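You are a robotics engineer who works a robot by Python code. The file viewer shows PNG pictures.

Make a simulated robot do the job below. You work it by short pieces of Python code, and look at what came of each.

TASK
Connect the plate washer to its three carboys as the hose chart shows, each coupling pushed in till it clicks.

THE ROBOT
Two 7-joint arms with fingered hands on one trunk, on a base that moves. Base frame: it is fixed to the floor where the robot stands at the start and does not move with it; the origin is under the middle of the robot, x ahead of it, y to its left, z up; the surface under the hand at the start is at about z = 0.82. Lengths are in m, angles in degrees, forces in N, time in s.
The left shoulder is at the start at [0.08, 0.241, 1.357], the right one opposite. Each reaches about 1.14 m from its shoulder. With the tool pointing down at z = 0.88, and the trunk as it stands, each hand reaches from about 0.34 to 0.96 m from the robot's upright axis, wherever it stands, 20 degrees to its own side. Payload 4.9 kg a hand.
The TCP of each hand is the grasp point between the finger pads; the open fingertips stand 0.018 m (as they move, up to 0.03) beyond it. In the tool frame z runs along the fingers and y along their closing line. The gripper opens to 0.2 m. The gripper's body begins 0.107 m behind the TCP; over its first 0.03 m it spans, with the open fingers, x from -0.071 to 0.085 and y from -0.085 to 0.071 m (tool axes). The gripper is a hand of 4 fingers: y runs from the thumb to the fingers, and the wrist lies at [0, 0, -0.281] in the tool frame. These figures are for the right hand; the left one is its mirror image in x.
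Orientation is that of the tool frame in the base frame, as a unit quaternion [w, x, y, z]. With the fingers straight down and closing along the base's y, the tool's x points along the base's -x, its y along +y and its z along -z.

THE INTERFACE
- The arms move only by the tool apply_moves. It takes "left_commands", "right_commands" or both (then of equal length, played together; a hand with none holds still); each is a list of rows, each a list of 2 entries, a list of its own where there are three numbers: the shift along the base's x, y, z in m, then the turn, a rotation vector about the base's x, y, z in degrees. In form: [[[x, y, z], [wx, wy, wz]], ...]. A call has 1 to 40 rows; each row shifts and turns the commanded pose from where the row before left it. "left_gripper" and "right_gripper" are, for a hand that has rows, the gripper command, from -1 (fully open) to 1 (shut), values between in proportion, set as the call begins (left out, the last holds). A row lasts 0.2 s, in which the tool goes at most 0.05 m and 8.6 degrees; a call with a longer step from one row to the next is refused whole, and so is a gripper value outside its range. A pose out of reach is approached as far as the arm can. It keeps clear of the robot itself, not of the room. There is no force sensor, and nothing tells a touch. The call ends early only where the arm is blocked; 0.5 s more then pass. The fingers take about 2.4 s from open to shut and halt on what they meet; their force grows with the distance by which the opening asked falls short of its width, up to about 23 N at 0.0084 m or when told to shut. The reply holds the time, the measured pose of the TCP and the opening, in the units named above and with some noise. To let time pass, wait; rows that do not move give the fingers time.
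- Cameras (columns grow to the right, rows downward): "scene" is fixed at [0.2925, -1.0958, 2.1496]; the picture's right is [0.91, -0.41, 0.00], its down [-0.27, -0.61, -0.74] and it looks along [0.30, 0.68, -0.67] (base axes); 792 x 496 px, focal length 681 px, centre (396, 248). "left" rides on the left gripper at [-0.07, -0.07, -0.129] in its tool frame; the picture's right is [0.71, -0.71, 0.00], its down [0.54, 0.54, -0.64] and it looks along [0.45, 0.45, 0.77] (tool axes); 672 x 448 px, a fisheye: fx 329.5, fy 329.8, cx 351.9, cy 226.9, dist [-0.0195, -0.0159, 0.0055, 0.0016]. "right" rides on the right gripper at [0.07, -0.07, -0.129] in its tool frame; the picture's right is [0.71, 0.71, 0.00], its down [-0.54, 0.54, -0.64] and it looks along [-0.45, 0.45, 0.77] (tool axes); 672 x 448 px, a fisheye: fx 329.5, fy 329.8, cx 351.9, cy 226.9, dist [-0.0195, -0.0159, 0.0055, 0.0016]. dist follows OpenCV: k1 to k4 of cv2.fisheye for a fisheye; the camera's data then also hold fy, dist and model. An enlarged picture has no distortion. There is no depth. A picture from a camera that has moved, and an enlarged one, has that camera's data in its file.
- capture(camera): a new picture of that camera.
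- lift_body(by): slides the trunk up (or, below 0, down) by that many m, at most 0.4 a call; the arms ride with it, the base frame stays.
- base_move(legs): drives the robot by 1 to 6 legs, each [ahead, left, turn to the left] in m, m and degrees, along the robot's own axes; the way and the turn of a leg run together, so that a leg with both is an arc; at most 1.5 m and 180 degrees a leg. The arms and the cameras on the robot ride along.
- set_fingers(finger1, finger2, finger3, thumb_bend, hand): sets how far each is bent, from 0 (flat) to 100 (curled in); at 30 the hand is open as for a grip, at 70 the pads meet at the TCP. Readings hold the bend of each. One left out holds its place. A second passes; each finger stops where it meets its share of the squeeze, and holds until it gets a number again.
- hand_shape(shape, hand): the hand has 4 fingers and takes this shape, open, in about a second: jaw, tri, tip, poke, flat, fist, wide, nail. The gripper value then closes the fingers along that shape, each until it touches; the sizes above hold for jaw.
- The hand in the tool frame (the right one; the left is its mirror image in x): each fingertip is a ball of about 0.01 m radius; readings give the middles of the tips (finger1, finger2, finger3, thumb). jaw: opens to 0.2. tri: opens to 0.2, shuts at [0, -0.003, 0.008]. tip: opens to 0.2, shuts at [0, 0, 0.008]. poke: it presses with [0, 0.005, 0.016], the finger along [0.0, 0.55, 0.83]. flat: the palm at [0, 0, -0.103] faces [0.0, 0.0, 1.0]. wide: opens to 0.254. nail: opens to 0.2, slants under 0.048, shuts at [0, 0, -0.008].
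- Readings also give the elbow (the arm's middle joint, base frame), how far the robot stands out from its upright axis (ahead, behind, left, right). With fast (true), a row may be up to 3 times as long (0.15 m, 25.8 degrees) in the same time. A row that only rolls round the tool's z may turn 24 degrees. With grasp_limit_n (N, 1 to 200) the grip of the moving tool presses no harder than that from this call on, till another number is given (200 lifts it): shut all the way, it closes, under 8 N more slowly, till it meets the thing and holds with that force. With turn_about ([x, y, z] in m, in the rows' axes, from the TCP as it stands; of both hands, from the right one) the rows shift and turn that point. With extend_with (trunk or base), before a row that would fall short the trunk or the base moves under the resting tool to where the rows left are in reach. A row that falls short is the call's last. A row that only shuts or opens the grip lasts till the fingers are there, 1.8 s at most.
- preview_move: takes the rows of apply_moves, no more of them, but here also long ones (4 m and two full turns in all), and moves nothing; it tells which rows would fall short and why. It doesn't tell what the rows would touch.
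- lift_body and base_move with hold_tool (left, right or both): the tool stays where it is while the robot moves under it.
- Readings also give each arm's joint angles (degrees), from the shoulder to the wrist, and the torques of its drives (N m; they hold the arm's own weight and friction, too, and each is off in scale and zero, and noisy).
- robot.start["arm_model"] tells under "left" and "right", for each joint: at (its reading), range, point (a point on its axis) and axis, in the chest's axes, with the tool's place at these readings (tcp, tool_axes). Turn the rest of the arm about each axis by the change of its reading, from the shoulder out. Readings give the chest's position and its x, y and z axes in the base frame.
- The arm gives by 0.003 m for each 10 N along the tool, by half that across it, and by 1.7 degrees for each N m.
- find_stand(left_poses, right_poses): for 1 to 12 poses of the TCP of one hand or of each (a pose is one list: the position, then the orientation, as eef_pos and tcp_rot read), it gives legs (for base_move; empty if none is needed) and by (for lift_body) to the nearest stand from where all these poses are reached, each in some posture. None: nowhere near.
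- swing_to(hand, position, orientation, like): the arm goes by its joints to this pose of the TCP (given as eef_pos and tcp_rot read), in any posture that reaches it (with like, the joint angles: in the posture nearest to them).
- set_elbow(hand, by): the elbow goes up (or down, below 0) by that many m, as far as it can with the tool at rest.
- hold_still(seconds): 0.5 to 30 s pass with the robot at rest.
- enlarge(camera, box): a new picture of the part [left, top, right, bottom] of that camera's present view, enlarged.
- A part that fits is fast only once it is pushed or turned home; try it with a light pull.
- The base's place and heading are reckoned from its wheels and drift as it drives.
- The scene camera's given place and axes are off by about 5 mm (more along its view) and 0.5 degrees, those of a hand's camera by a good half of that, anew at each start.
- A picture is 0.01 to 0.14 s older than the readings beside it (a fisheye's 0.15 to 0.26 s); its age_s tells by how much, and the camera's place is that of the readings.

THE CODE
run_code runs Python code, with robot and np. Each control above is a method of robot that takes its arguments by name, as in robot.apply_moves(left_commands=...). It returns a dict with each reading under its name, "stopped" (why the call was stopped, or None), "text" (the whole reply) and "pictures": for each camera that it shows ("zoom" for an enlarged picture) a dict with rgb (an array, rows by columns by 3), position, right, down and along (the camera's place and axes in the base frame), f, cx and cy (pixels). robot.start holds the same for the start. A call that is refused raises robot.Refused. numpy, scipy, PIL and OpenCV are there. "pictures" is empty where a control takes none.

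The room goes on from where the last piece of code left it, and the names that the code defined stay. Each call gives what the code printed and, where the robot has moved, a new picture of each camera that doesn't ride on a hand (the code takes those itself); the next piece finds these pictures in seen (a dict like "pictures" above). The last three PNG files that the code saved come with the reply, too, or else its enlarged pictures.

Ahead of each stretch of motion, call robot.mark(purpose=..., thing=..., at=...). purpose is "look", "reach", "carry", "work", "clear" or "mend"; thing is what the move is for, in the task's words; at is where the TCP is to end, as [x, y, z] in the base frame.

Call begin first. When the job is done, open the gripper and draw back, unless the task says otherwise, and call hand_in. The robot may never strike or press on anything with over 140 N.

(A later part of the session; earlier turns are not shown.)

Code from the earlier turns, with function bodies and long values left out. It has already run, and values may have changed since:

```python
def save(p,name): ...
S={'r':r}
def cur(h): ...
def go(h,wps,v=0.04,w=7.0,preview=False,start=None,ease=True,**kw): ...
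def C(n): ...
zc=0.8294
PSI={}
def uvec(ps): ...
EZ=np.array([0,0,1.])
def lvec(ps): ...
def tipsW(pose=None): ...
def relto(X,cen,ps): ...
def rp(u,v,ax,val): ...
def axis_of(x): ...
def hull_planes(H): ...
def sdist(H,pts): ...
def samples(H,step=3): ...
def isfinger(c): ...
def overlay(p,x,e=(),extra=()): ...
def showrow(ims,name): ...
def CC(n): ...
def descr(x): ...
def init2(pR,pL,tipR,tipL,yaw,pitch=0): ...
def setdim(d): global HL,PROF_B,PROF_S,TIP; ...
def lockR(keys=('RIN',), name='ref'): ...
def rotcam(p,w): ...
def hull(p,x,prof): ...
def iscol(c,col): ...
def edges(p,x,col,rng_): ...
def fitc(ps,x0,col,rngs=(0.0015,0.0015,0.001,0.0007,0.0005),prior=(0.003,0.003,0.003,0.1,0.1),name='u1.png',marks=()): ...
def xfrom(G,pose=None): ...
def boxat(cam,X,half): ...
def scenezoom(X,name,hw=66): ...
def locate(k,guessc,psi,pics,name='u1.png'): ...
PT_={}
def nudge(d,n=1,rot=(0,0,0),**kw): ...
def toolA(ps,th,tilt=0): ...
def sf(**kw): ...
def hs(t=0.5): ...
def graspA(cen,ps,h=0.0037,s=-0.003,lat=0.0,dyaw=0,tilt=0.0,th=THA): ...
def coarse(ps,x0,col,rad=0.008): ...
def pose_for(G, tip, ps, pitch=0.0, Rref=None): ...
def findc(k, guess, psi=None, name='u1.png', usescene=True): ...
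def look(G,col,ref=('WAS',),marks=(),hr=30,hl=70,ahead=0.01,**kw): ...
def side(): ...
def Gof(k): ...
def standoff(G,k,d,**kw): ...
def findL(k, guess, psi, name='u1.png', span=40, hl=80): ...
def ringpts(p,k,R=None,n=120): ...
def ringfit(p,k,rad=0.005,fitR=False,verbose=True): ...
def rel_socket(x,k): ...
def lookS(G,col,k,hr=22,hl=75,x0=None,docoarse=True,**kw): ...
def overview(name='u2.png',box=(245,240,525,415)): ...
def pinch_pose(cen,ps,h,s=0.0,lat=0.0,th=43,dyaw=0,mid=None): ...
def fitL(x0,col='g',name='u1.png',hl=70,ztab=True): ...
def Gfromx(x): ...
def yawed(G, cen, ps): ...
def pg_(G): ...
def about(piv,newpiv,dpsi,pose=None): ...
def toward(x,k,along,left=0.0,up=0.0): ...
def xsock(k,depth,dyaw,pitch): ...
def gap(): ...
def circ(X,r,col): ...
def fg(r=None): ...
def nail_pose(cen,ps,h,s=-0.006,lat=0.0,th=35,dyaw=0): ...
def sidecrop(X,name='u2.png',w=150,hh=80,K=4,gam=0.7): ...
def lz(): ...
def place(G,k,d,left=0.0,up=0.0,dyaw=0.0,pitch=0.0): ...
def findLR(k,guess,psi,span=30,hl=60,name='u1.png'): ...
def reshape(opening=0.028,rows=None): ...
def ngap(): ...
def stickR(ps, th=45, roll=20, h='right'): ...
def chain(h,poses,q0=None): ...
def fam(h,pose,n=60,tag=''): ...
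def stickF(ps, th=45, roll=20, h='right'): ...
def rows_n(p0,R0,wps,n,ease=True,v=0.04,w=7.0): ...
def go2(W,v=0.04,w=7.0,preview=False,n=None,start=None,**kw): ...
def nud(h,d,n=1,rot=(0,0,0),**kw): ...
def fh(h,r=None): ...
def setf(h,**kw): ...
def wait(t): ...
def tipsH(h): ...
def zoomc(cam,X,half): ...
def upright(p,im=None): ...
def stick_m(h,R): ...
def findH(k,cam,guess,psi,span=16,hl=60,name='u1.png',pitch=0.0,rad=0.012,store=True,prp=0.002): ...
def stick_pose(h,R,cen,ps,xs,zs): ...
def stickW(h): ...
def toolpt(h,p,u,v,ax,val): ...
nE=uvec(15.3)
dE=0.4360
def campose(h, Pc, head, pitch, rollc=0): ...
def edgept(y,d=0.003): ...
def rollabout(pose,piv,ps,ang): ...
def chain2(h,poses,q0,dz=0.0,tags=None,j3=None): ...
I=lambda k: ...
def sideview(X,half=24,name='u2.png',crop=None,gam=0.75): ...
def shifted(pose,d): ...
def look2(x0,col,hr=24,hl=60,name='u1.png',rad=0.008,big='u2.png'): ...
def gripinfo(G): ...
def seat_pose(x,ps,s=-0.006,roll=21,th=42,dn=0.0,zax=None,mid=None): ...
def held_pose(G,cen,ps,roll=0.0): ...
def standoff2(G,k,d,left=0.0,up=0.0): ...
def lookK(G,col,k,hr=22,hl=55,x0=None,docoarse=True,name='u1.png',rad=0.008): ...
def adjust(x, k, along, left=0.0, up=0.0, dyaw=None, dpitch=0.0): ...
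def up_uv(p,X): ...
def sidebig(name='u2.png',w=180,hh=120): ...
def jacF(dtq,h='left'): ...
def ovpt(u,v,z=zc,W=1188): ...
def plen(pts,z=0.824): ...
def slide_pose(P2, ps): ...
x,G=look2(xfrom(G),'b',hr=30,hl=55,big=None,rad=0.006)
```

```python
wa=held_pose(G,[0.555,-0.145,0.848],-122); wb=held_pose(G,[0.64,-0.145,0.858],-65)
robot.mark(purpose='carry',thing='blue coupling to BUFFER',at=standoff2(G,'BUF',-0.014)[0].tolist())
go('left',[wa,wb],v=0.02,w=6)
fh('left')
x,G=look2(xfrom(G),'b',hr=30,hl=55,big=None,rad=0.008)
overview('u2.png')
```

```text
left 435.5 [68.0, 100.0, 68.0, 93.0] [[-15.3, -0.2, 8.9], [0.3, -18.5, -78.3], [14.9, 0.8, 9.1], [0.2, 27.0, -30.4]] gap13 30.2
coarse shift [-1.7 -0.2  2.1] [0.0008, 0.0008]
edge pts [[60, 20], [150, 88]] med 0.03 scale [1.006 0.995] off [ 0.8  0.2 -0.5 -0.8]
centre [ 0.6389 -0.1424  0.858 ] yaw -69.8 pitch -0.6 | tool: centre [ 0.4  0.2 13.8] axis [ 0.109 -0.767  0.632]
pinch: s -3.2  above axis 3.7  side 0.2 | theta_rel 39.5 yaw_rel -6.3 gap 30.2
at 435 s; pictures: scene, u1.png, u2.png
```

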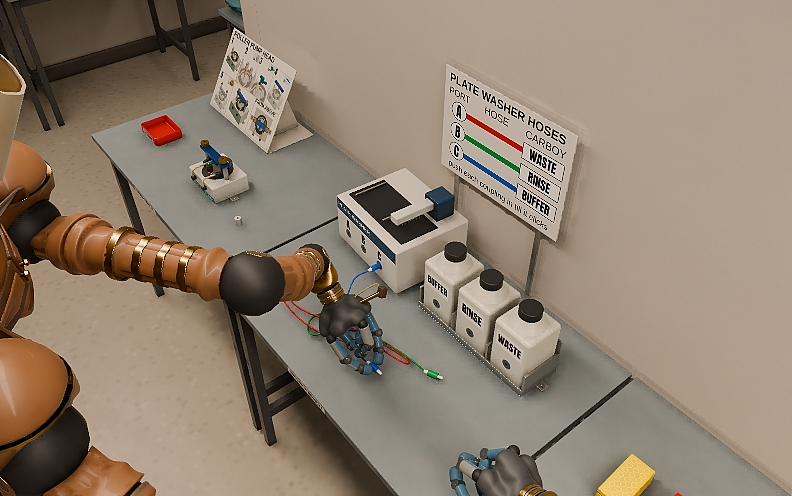

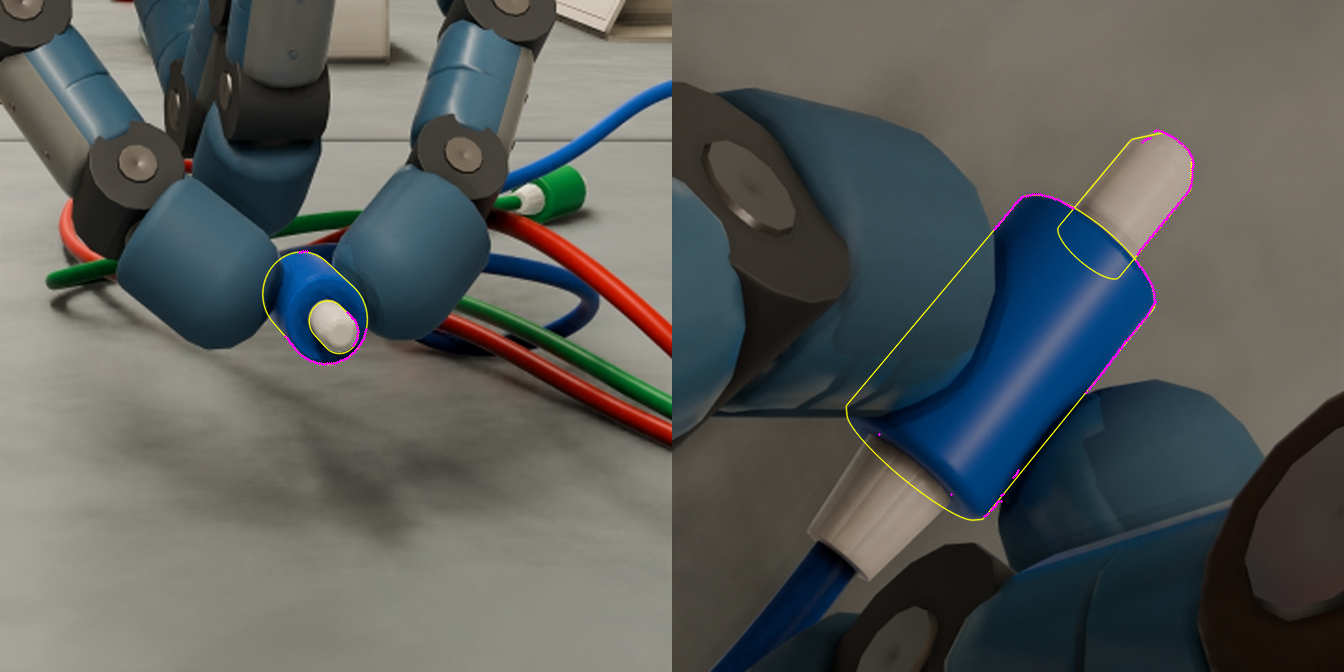

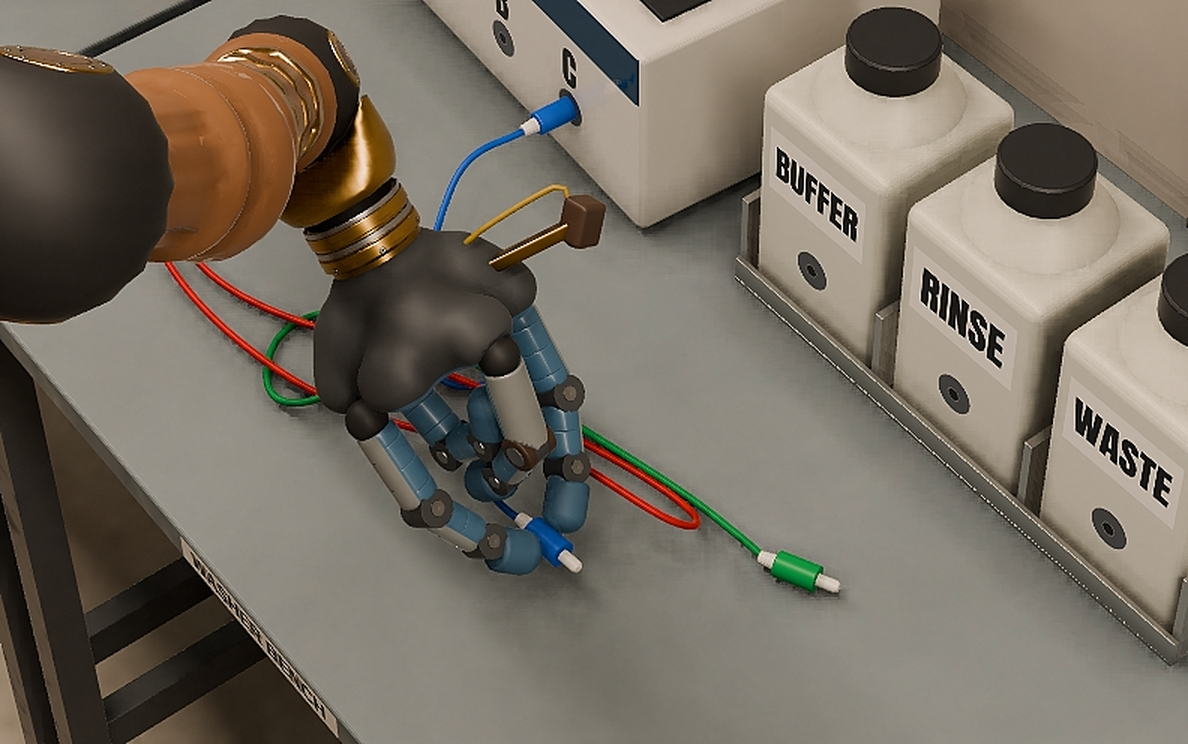

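```python
wa=held_pose(G,[0.73,-0.095,0.873],-18); so=standoff2(G,'BUF',-0.016,0,0.001)
robot.mark(purpose='carry',thing='blue coupling to BUFFER',at=so[0].tolist())
go('left',[wa,so],v=0.02,w=6)
fh('left')
x,G=lookK(G,'b','BUF',hl=50); sidebig()
```

```text
left 439.4 [68.0, 100.0, 68.0, 94.0] [[-15.3, -0.2, 8.9], [-0.2, -19.3, -76.8], [14.9, 0.8, 9.1], [0.2, 27.0, -30.4]] gap13 30.2
ring BUF shift mm [ 3.1 -0.7] scale% -0.0 score 0.98
ring BUF shift mm [-3.2 -2.2] scale% 0.3 score 0.88
coarse shift [ 1.2 -1.8 -0.5] [0.0006, 0.0006]
edge pts [[31, 25], [147, 151]] med 0.03 scale [0.995 0.998] off [ 0. -0.  0.  0.]
centre [ 0.8201 -0.0466  0.8793] yaw 14.7 pitch 4.1 | tool: centre [ 2.3  1.4 13.7] axis [ 0.113 -0.811  0.574]
pinch: s -2.1  above axis 4.5  side 2.3 | theta_rel 35.3 yaw_rel -6.5 gap 30.2
TIP vs BUF along -15.1 left -2.8 up 4.6 | dyaw -0.5 pitch 4.1
at 439 s; pictures: scene, u1.png, u2.png
```

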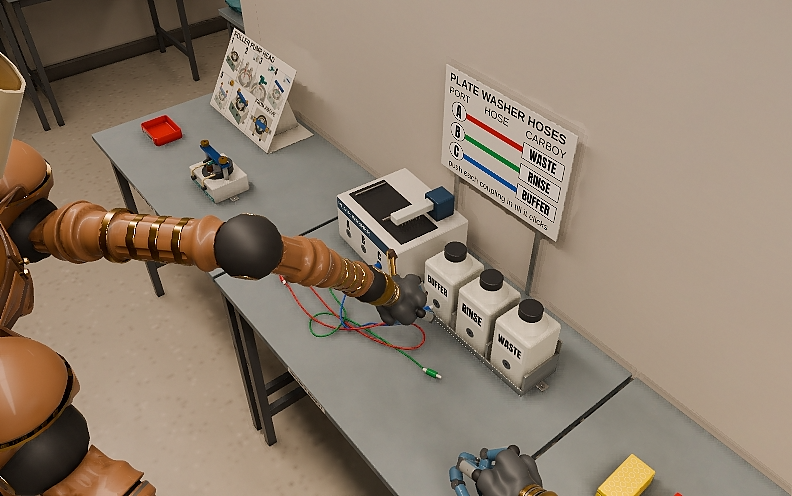

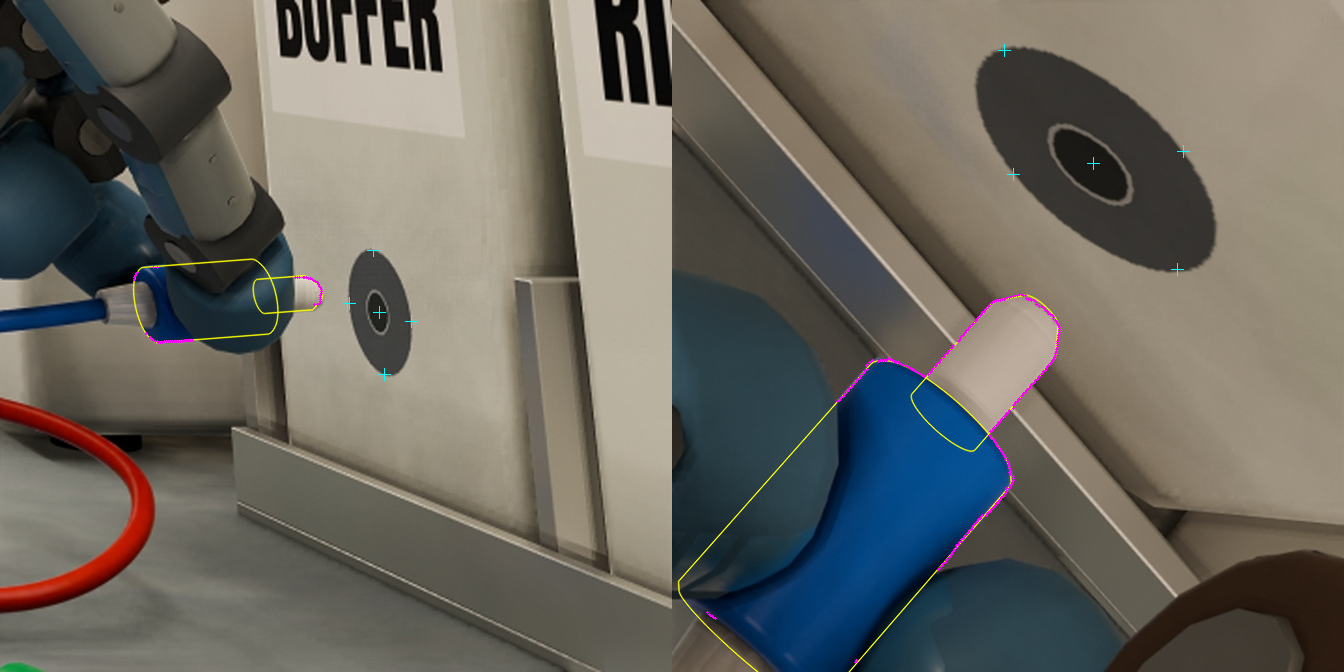

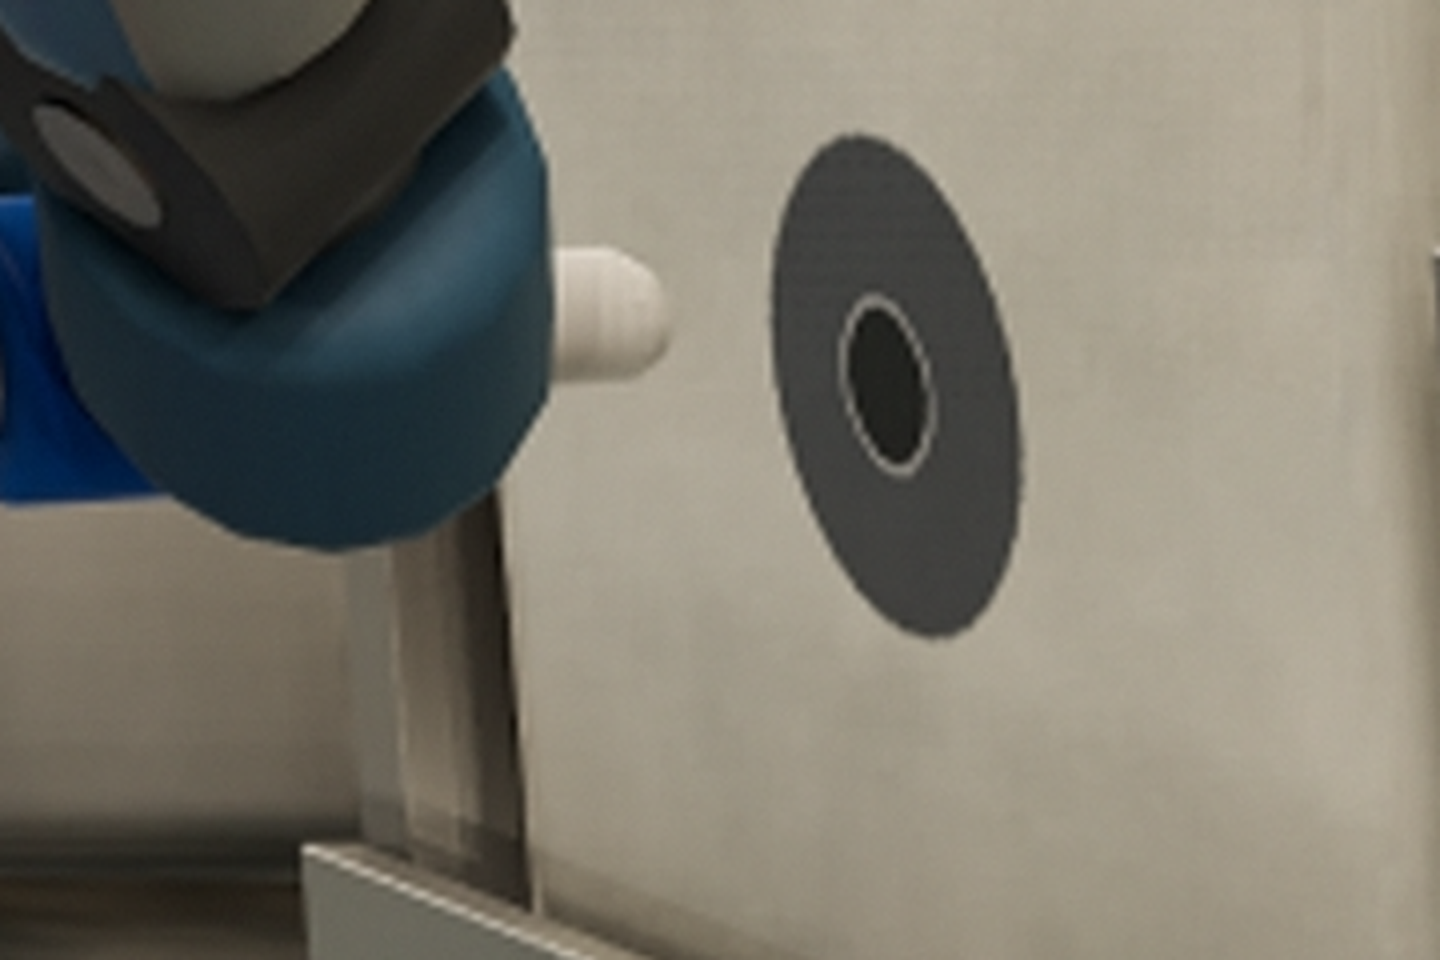

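```python
ps_,xn=adjust(x,'BUF',-0.003,dpitch=-3.5)
robot.mark(purpose='carry',thing='blue coupling to BUFFER',at=ps_[0].tolist())
go('left',[ps_],v=0.006,w=3)
x,G=lookK(G,'b','BUF',x0=xn,hl=50); sidebig()
```

```text
ring BUF shift mm [ 2.9 -0.8] scale% 0.2 score 0.88
ring BUF shift mm [-3.2 -3.5] scale% 1.8 score 0.74
coarse shift [-0.1 -0.7 -2. ] [0.0002, 0.0002]
edge pts [[35, 18], [222, 106]] med 0.04 scale [0.997 0.998] off [ 0. -0.  0. -0.]
centre [ 0.8303 -0.0413  0.8742] yaw 14.7 pitch 4.1 | tool: centre [ 3.  -0.3 13.8] axis [ 0.122 -0.843  0.523]
pinch: s -3.5  above axis 3.9  side 3.6 | theta_rel 31.8 yaw_rel -7.0 gap 28.5
TIP vs BUF along -3.9 left -0.4 up -0.6 | dyaw -0.5 pitch 4.1
at 443 s; pictures: scene, u1.png, u2.png
```

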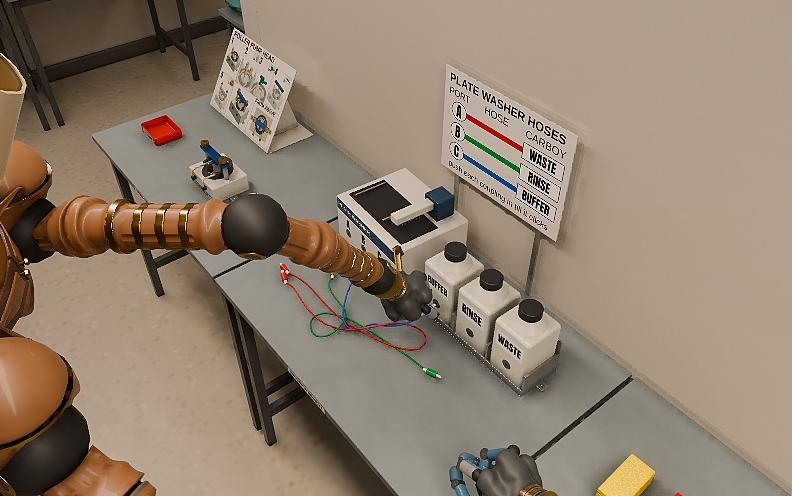

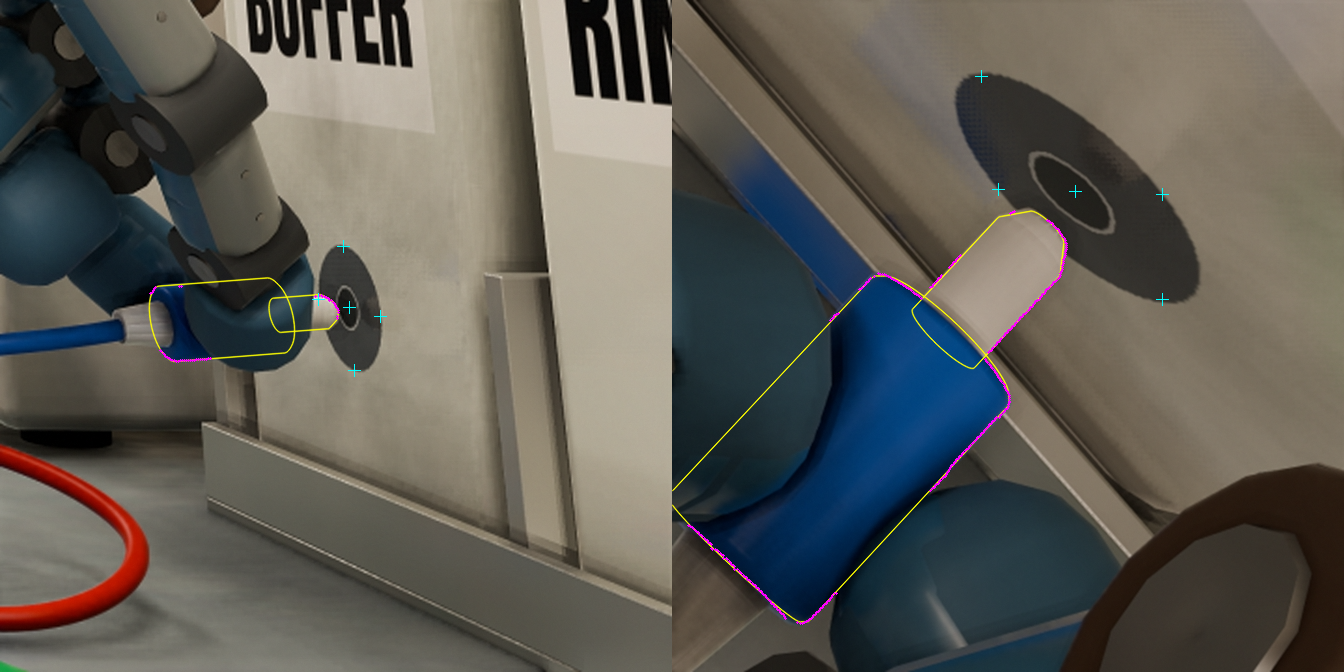

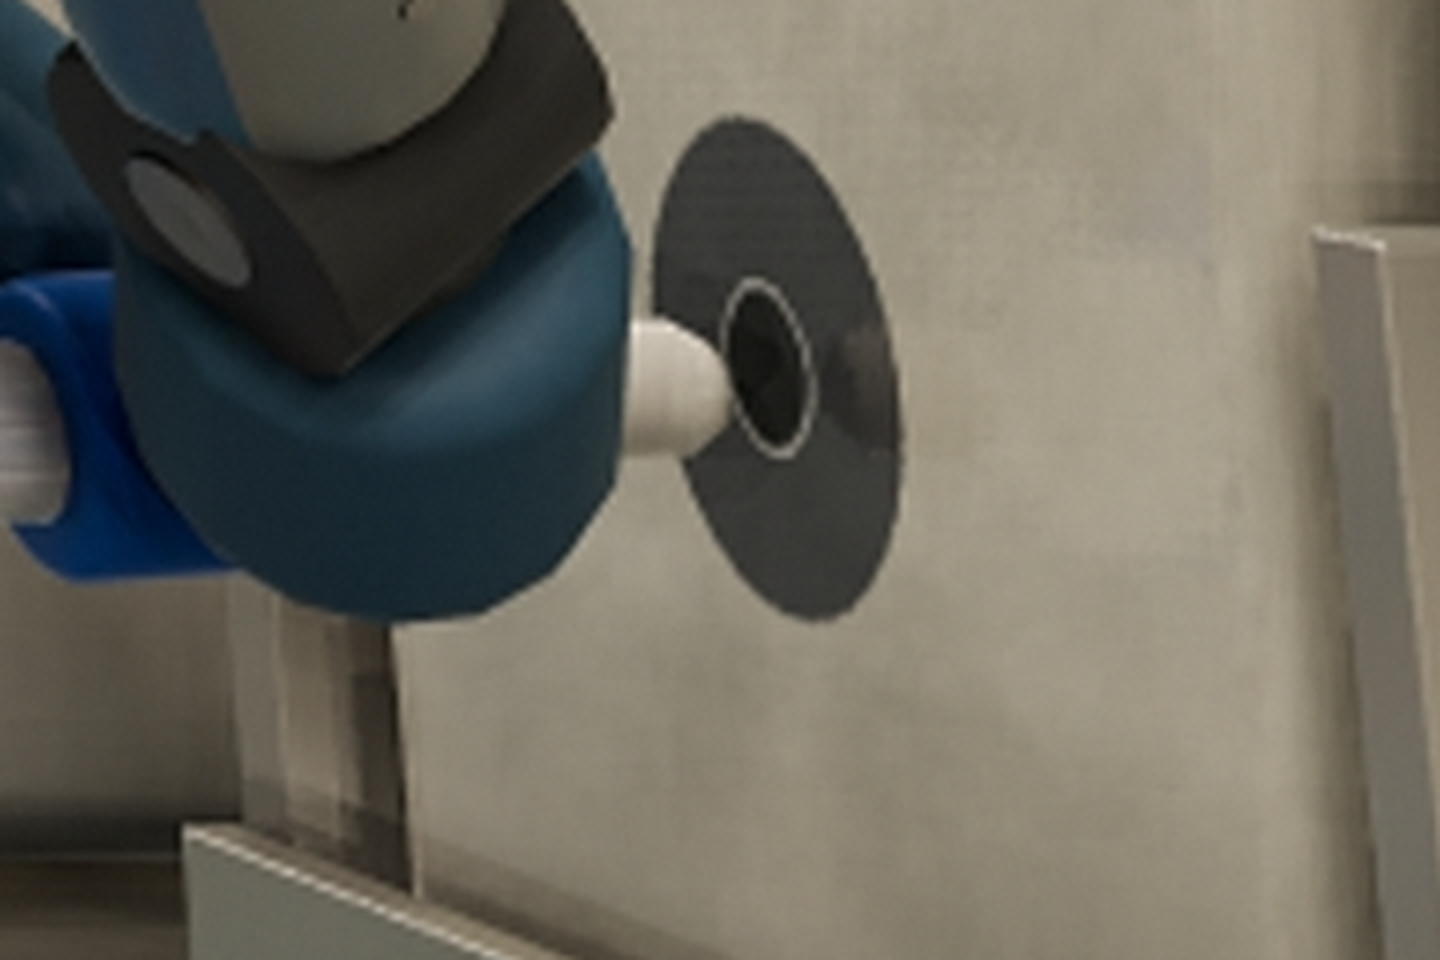

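```python
tq0=np.array(S['r']['left_joint torques'])
ps_,xn=adjust(x,'BUF',0.0045,up=0.0003,dyaw=0)
robot.mark(purpose='work',thing='blue coupling into BUFFER',at=ps_[0].tolist())
go('left',[ps_],v=0.004,w=3)
fh('left'); print(jacF(np.array(S['r']['left_joint torques'])-tq0))
x,G=lookK(G,'b','BUF',x0=xn,hl=50,docoarse=False); sidebig()
```

```text
left 444.4 [71.0, 100.0, 71.0, 95.0] [[-10.7, -0.3, 5.3], [0.0, -19.6, -76.1], [9.2, 1.2, 6.6], [0.0, 26.7, -30.4]] gap13 20.0
[ 1.4482 -0.4053 -1.4239]
ring BUF shift mm [ 4.  -0.1] scale% -0.1 score 0.73
ring BUF shift mm [-1.4 -3. ] scale% 2.0 score 0.78
edge pts [[0, 0], [0, 0]] med nan scale [1. 1.] off [0. 0. 0. 0.]
centre [ 0.8383 -0.0387  0.8751] yaw 14.7 pitch 4.1 | tool: centre [ 4.2  1.6 15.1] axis [ 0.122 -0.843  0.523]
pinch: s -4.4  above axis 8.3  side 4.5 | theta_rel 31.8 yaw_rel -7.0 gap 20.0
TIP vs BUF along 4.5 left 0.0 up 0.3 | dyaw -0.5 pitch 4.1
at 444 s; pictures: scene, u1.png, u2.png
```

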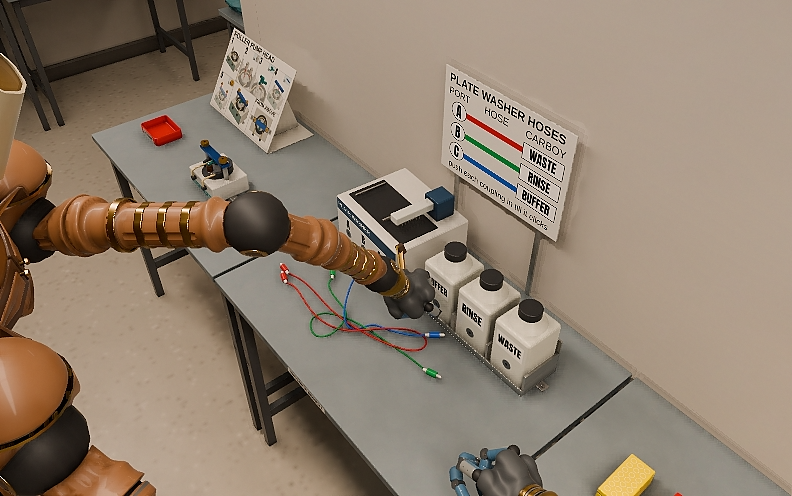

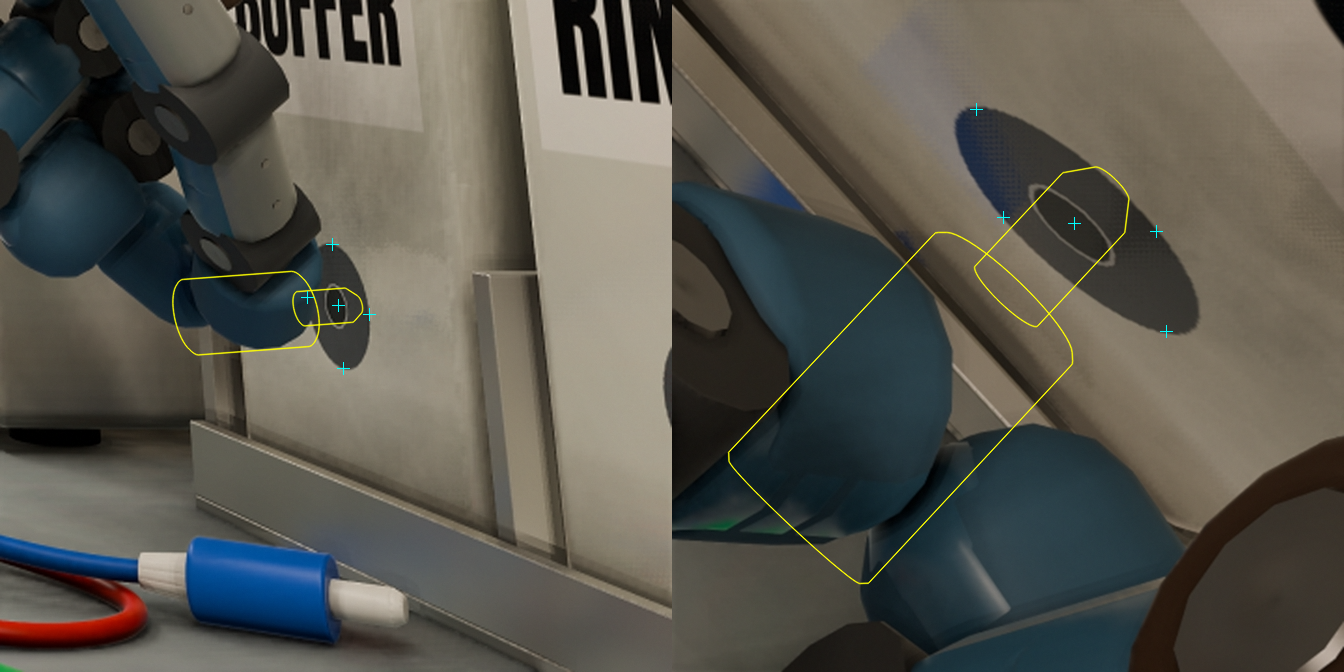

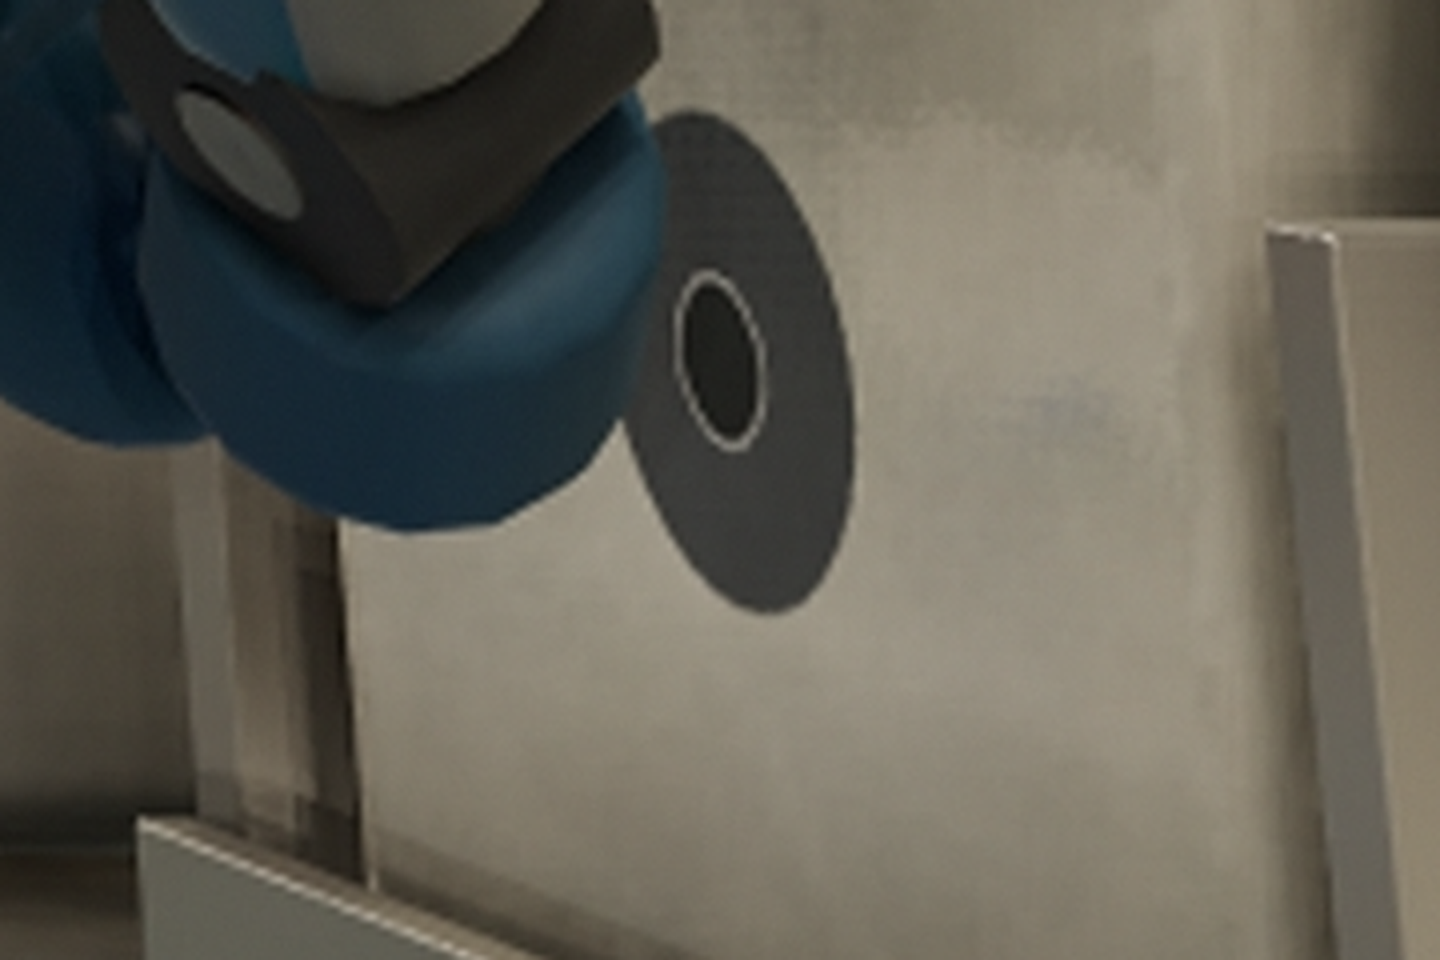

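```python
overview('u2.png',box=(340,280,490,374))
x=findH('b1','right',[0.835,-0.105],-25,span=24,hl=30,name='u1.png',rad=0.025)
print('to face',0.8195-nE@x[:3])
p=zoomc('left',x[:3],110); save(p,'u3.png')
```

```text
edge pts [[97, 40]] med 0.08 scale [0.987] off [-0. -0.]
b1 right [ 0.8251 -0.0856  0.829 ] [-23.4   0. ]
to face 0.046212433380469764
at 444 s; pictures: u2.png, u1.png, u3.png
```

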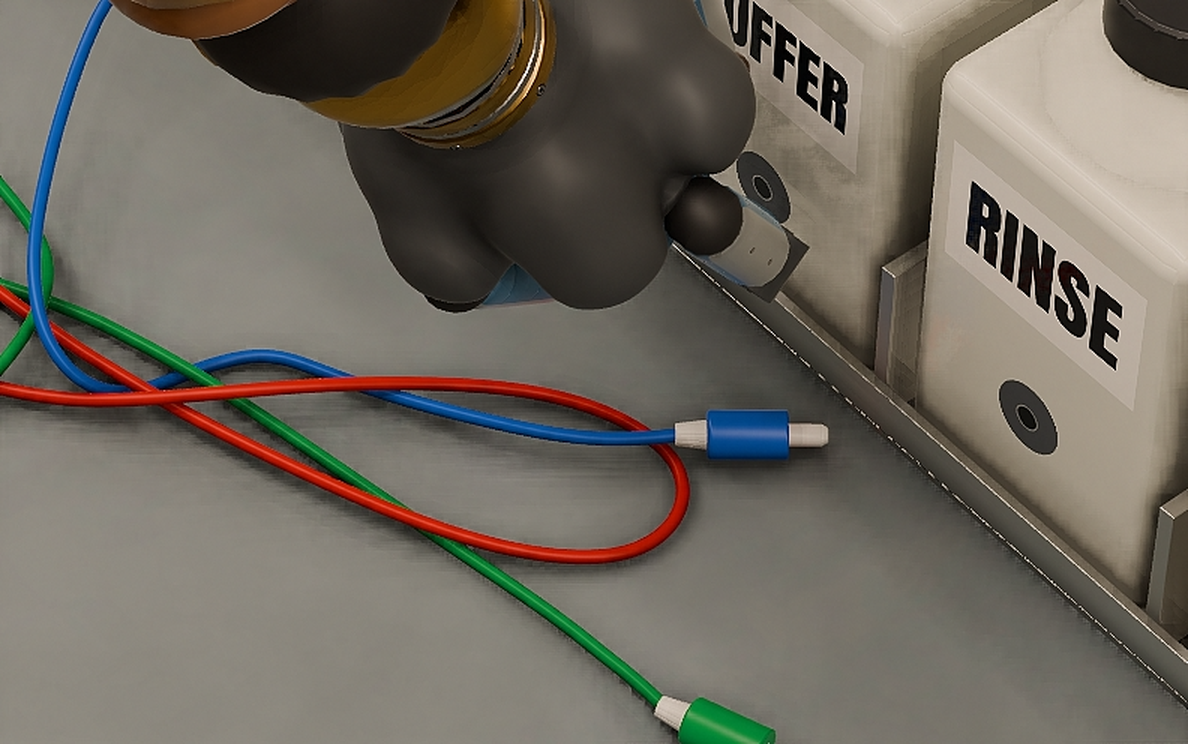

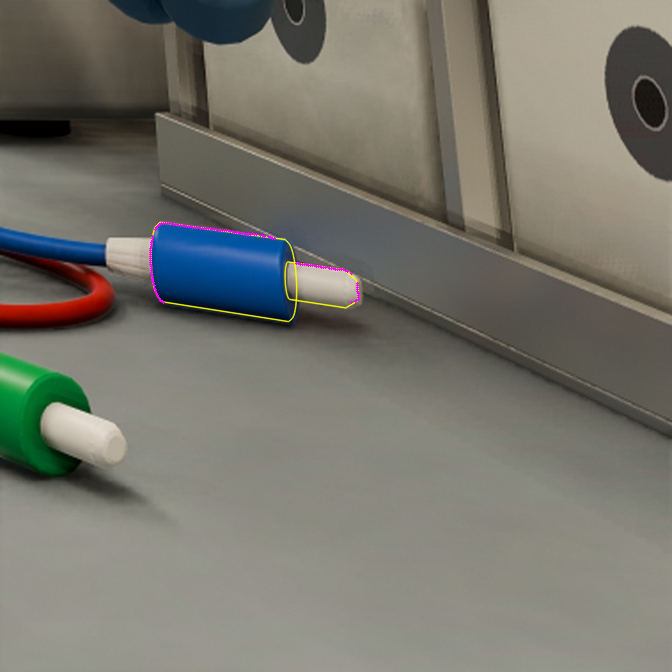

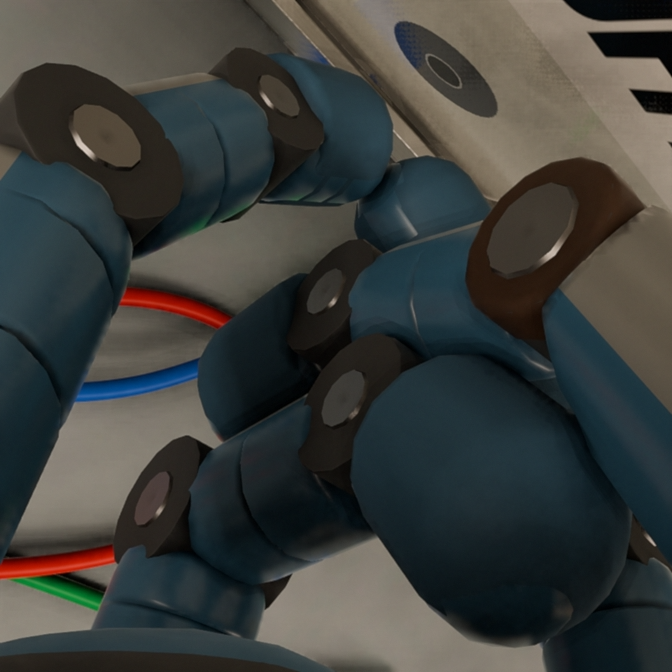

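```python
c=PT_['b1']; ps=PSI['b1']
robot.mark(purpose='mend',thing='dropped blue coupling',at=(c+0.02*EZ).tolist())
p0,R0=cur('left')
MID=np.array([0,0,0.0085])
w1=(p0-0.02*uvec(15.2)-0.01*lvec(15.2),toolA(5,40))
go('left',[w1],v=0.015,w=6,grasp_limit_n=12)
setf('left',finger1=66,finger3=66)
hov=shifted(pinch_pose(c,ps,0.0045,s=-0.005,th=44),0.018*EZ)
go('left',[hov],v=0.015,w=6)
fh('left')
x,G=look2(np.r_[c,np.radians(ps),0],'b',hr=30,hl=55,big=None)
print(relto(tipsW(),x[:3],np.degrees(x[3])))
```

```text
left 447.8 [66.0, 100.0, 67.0, 95.0] [[-19.9, 0.0, 8.3], [0.4, -18.5, -75.9], [18.2, 0.5, 8.2], [-0.2, 26.5, -29.4]] gap13 38.1
left 449.7 [66.0, 100.0, 66.0, 93.0] [[-19.9, 0.0, 8.3], [0.4, -20.0, -77.3], [18.6, 0.1, 8.3], [-0.1, 26.7, -28.0]] gap13 38.5
coarse shift [ 2.  -1.8  0.6] [0.0006, 0.0006]
edge pts [[88, 41], [202, 66]] med 0.01 scale [0.992 1.002] off [-0.1  0.  -0.1  0.2]
centre [ 0.8262 -0.087   0.8297] yaw -24.3 pitch -0.0 | tool: centre [-0.7 11.2 30.5] axis [ 0.015 -0.72   0.693]
pinch: s -7.4  above axis 23.7  side -0.2 | theta_rel 43.9 yaw_rel -0.8 gap 38.5
[[ -7.6  19.   23.9]
 [-52.2  -2.4  99.3]
 [ -7.1 -19.5  23.6]
 [-51.7  -1.5  31.4]]
at 450 s; pictures: scene, u1.png
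```

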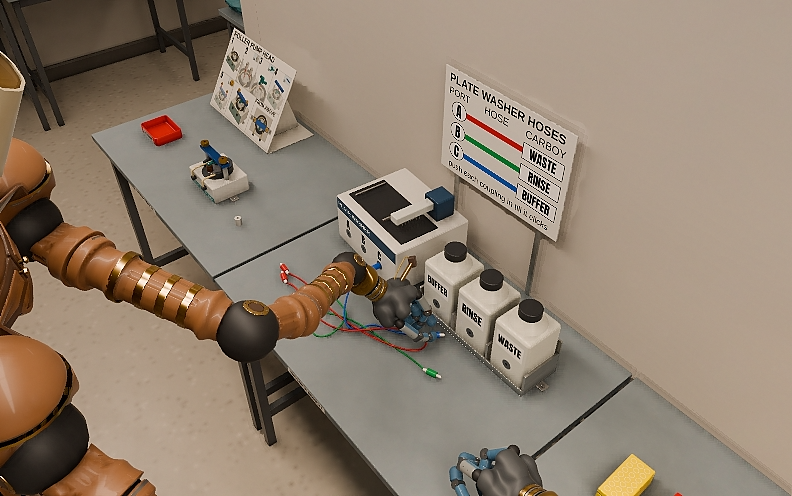

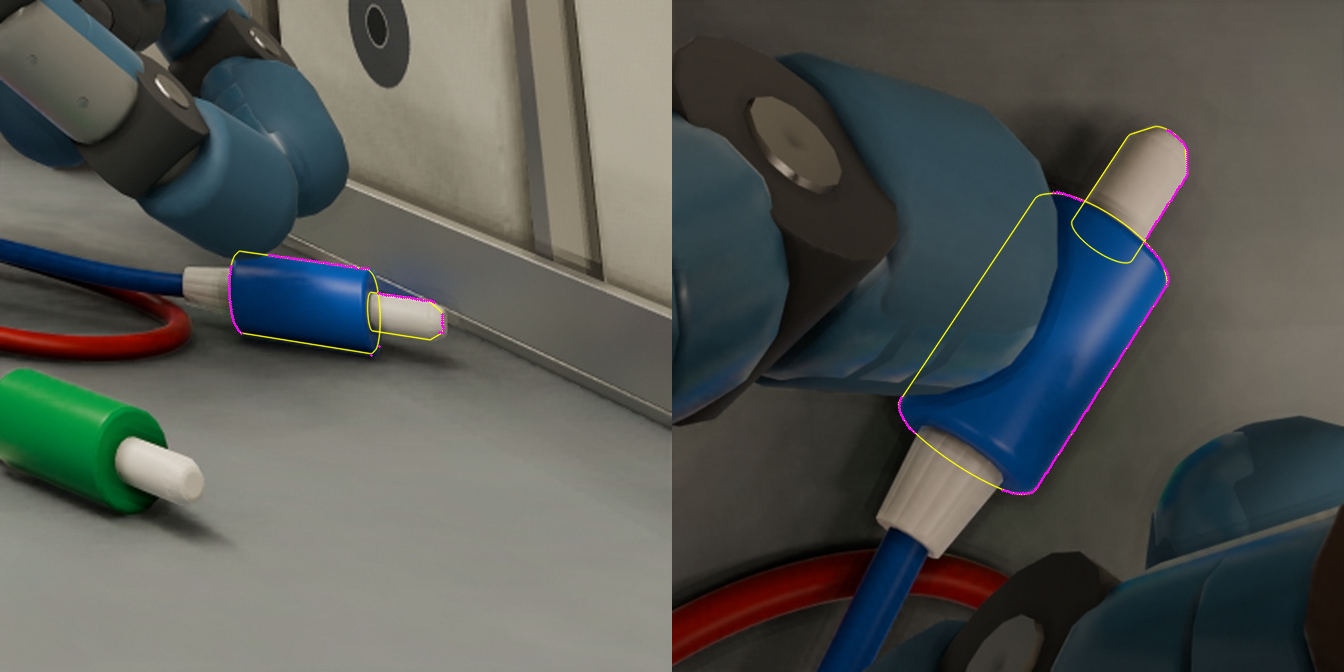

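```python
c=np.r_[x[:2],zc]; ps=np.degrees(x[3])
gp=pinch_pose(c,ps,0.0015,s=-0.005,th=41)
robot.mark(purpose='mend',thing='dropped blue coupling',at=gp[0].tolist())
tq0=np.array(S['r']['left_joint torques'])
go('left',[gp],v=0.007,w=6)
print((cur('left')[0]-gp[0])*1000,relto(tipsW(),x[:3],ps),jacF(np.array(S['r']['left_joint torques'])-tq0))
setf('left',finger1=78,finger3=78)
x,G=look2(x,'b',hr=30,hl=55,big='u2.png')
print((cur('left')[0]-gp[0])*1000,relto(tipsW(),x[:3],np.degrees(x[3])),jacF(np.array(S['r']['left_joint torques'])-tq0))
```

```text
[1.0251 0.1097 1.4031] [[ -3.7  19.9   3.5]
 [-45.3  -0.9  80.2]
 [ -3.5 -19.6   3.5]
 [-48.   -0.3  12.4]] [ 2.8535 -1.7012 -5.4585]
left 452.7 [68.0, 100.0, 69.0, 94.0] [[-16.2, -0.1, 6.0], [0.4, -18.7, -76.3], [15.8, 0.4, 5.9], [-0.7, 26.8, -30.0]] gap13 32.0
coarse shift [0.3 0.3 0.2] [0.001, 0.001]
edge pts [[8, 47], [177, 77]] med 0.03 scale [1.    1.002] off [ 0.4 -0.2  0.3 -0.5]
centre [ 0.8256 -0.0862  0.8293] yaw -23.6 pitch 0.9 | tool: centre [-0.1 -1.4 11.7] axis [-0.005 -0.764  0.646]
pinch: s -4.9  above axis 3.4  side 0.1 | theta_rel 40.2 yaw_rel 0.3 gap 32.0
[1.1251 0.5097 0.0031] [[ -4.6  16.1   3.4]
 [-44.8  -0.2  77.6]
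 [ -5.2 -15.9   3.2]
 [-48.7   0.9  12.8]] [ 1.062  -0.5864 -3.2496]
at 453 s; pictures: scene, u1.png, u2.png
```

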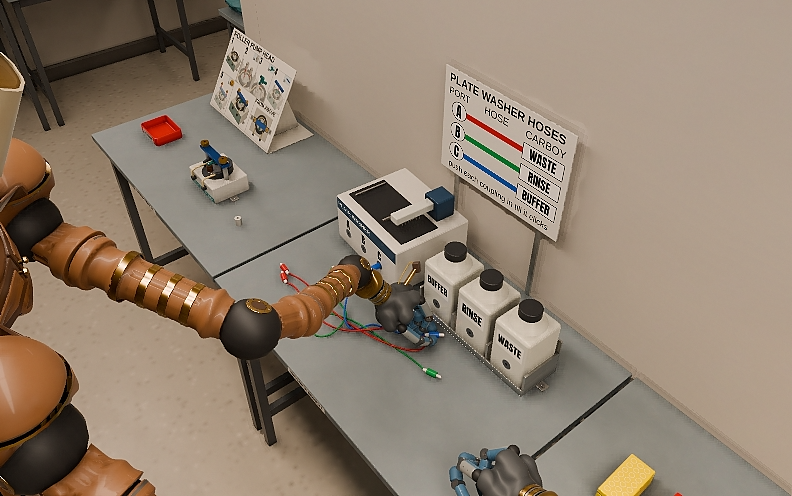

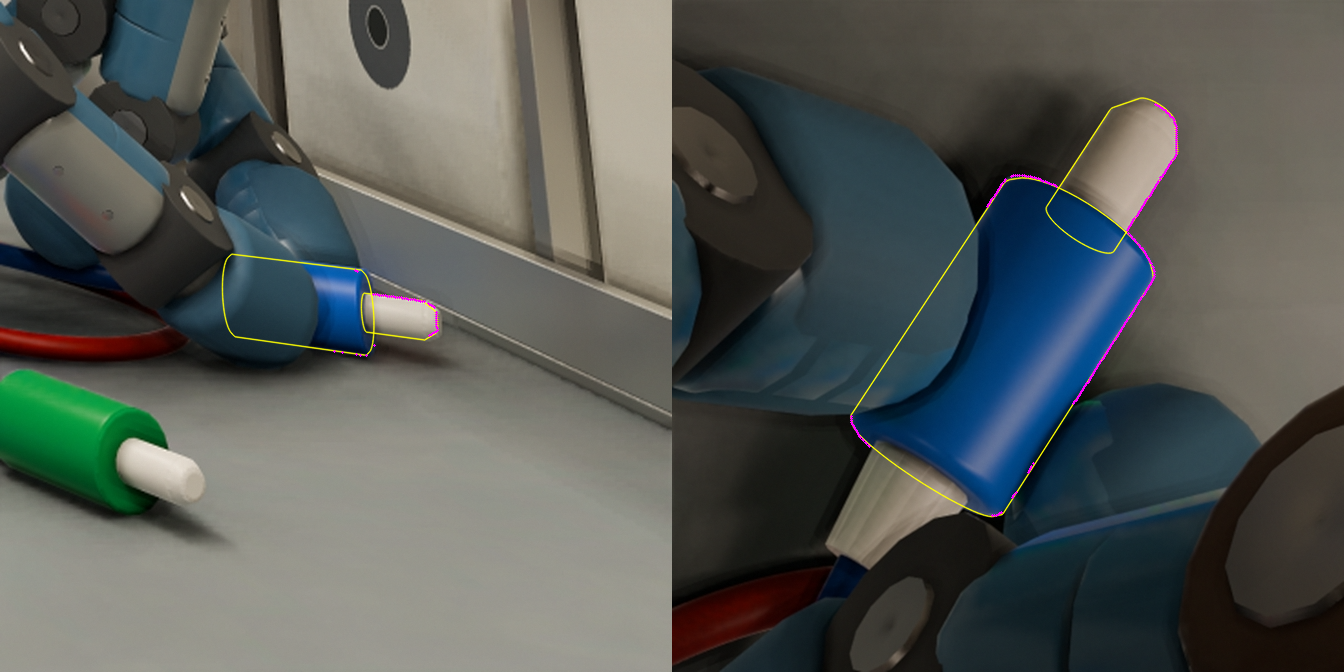

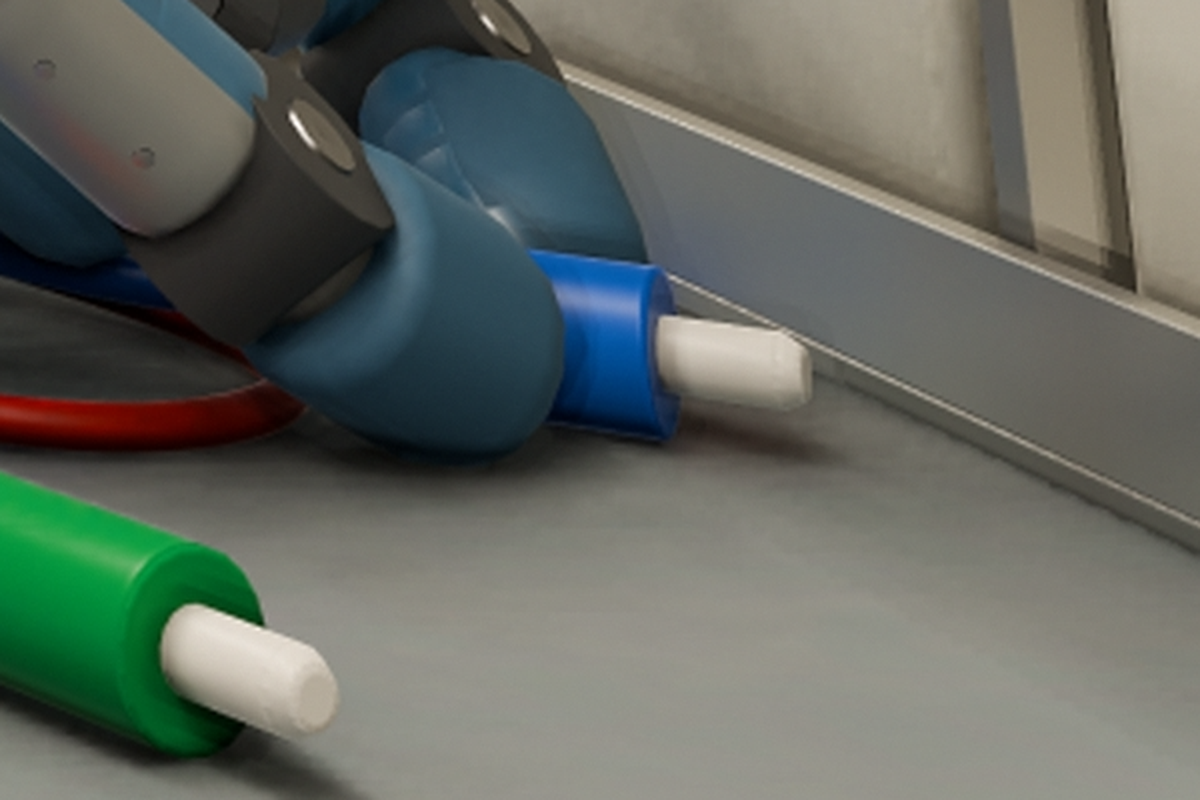

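```python
zl0,zr0=S['zleft'],S['zright']
nud('left',[0,0,-0.005],3)
fh('left')
x,G=look2(x,'b',hr=30,hl=55,big='u2.png')
print((cur('left')[0]-gp[0])*1000,relto(tipsW(),x[:3],np.degrees(x[3])),jacF(np.array(S['r']['left_joint torques'])-tq0))
```

```text
left 453.8 [68.0, 100.0, 69.0, 94.0] [[-15.9, -0.8, 5.7], [0.2, -20.1, -76.7], [15.1, -0.7, 5.9], [-0.7, 26.8, -30.0]] gap13 31.0
coarse shift [ 0.4 -0.9  0.2] [0.0004, 0.0004]
edge pts [[1, 45], [170, 80]] med 0.02 scale [0.998 0.998] off [-0.2  0.1 -0.2  0.3]
centre [ 0.8253 -0.0865  0.829 ] yaw -22.8 pitch 1.0 | tool: centre [ 0.2 -2.8 11.1] axis [-0.02  -0.762  0.647]
pinch: s -5.0  above axis 2.7  side 0.7 | theta_rel 40.3 yaw_rel 1.1 gap 31.0
[ 0.2251  0.8097 -1.6969] [[ -4.8  16.2   2.7]
 [-45.    0.9  77.4]
 [ -5.3 -14.8   2.5]
 [-49.4   1.9  11.3]] [  3.0268  -1.5011 -11.5417]
at 454 s; pictures: scene, u1.png, u2.png
```

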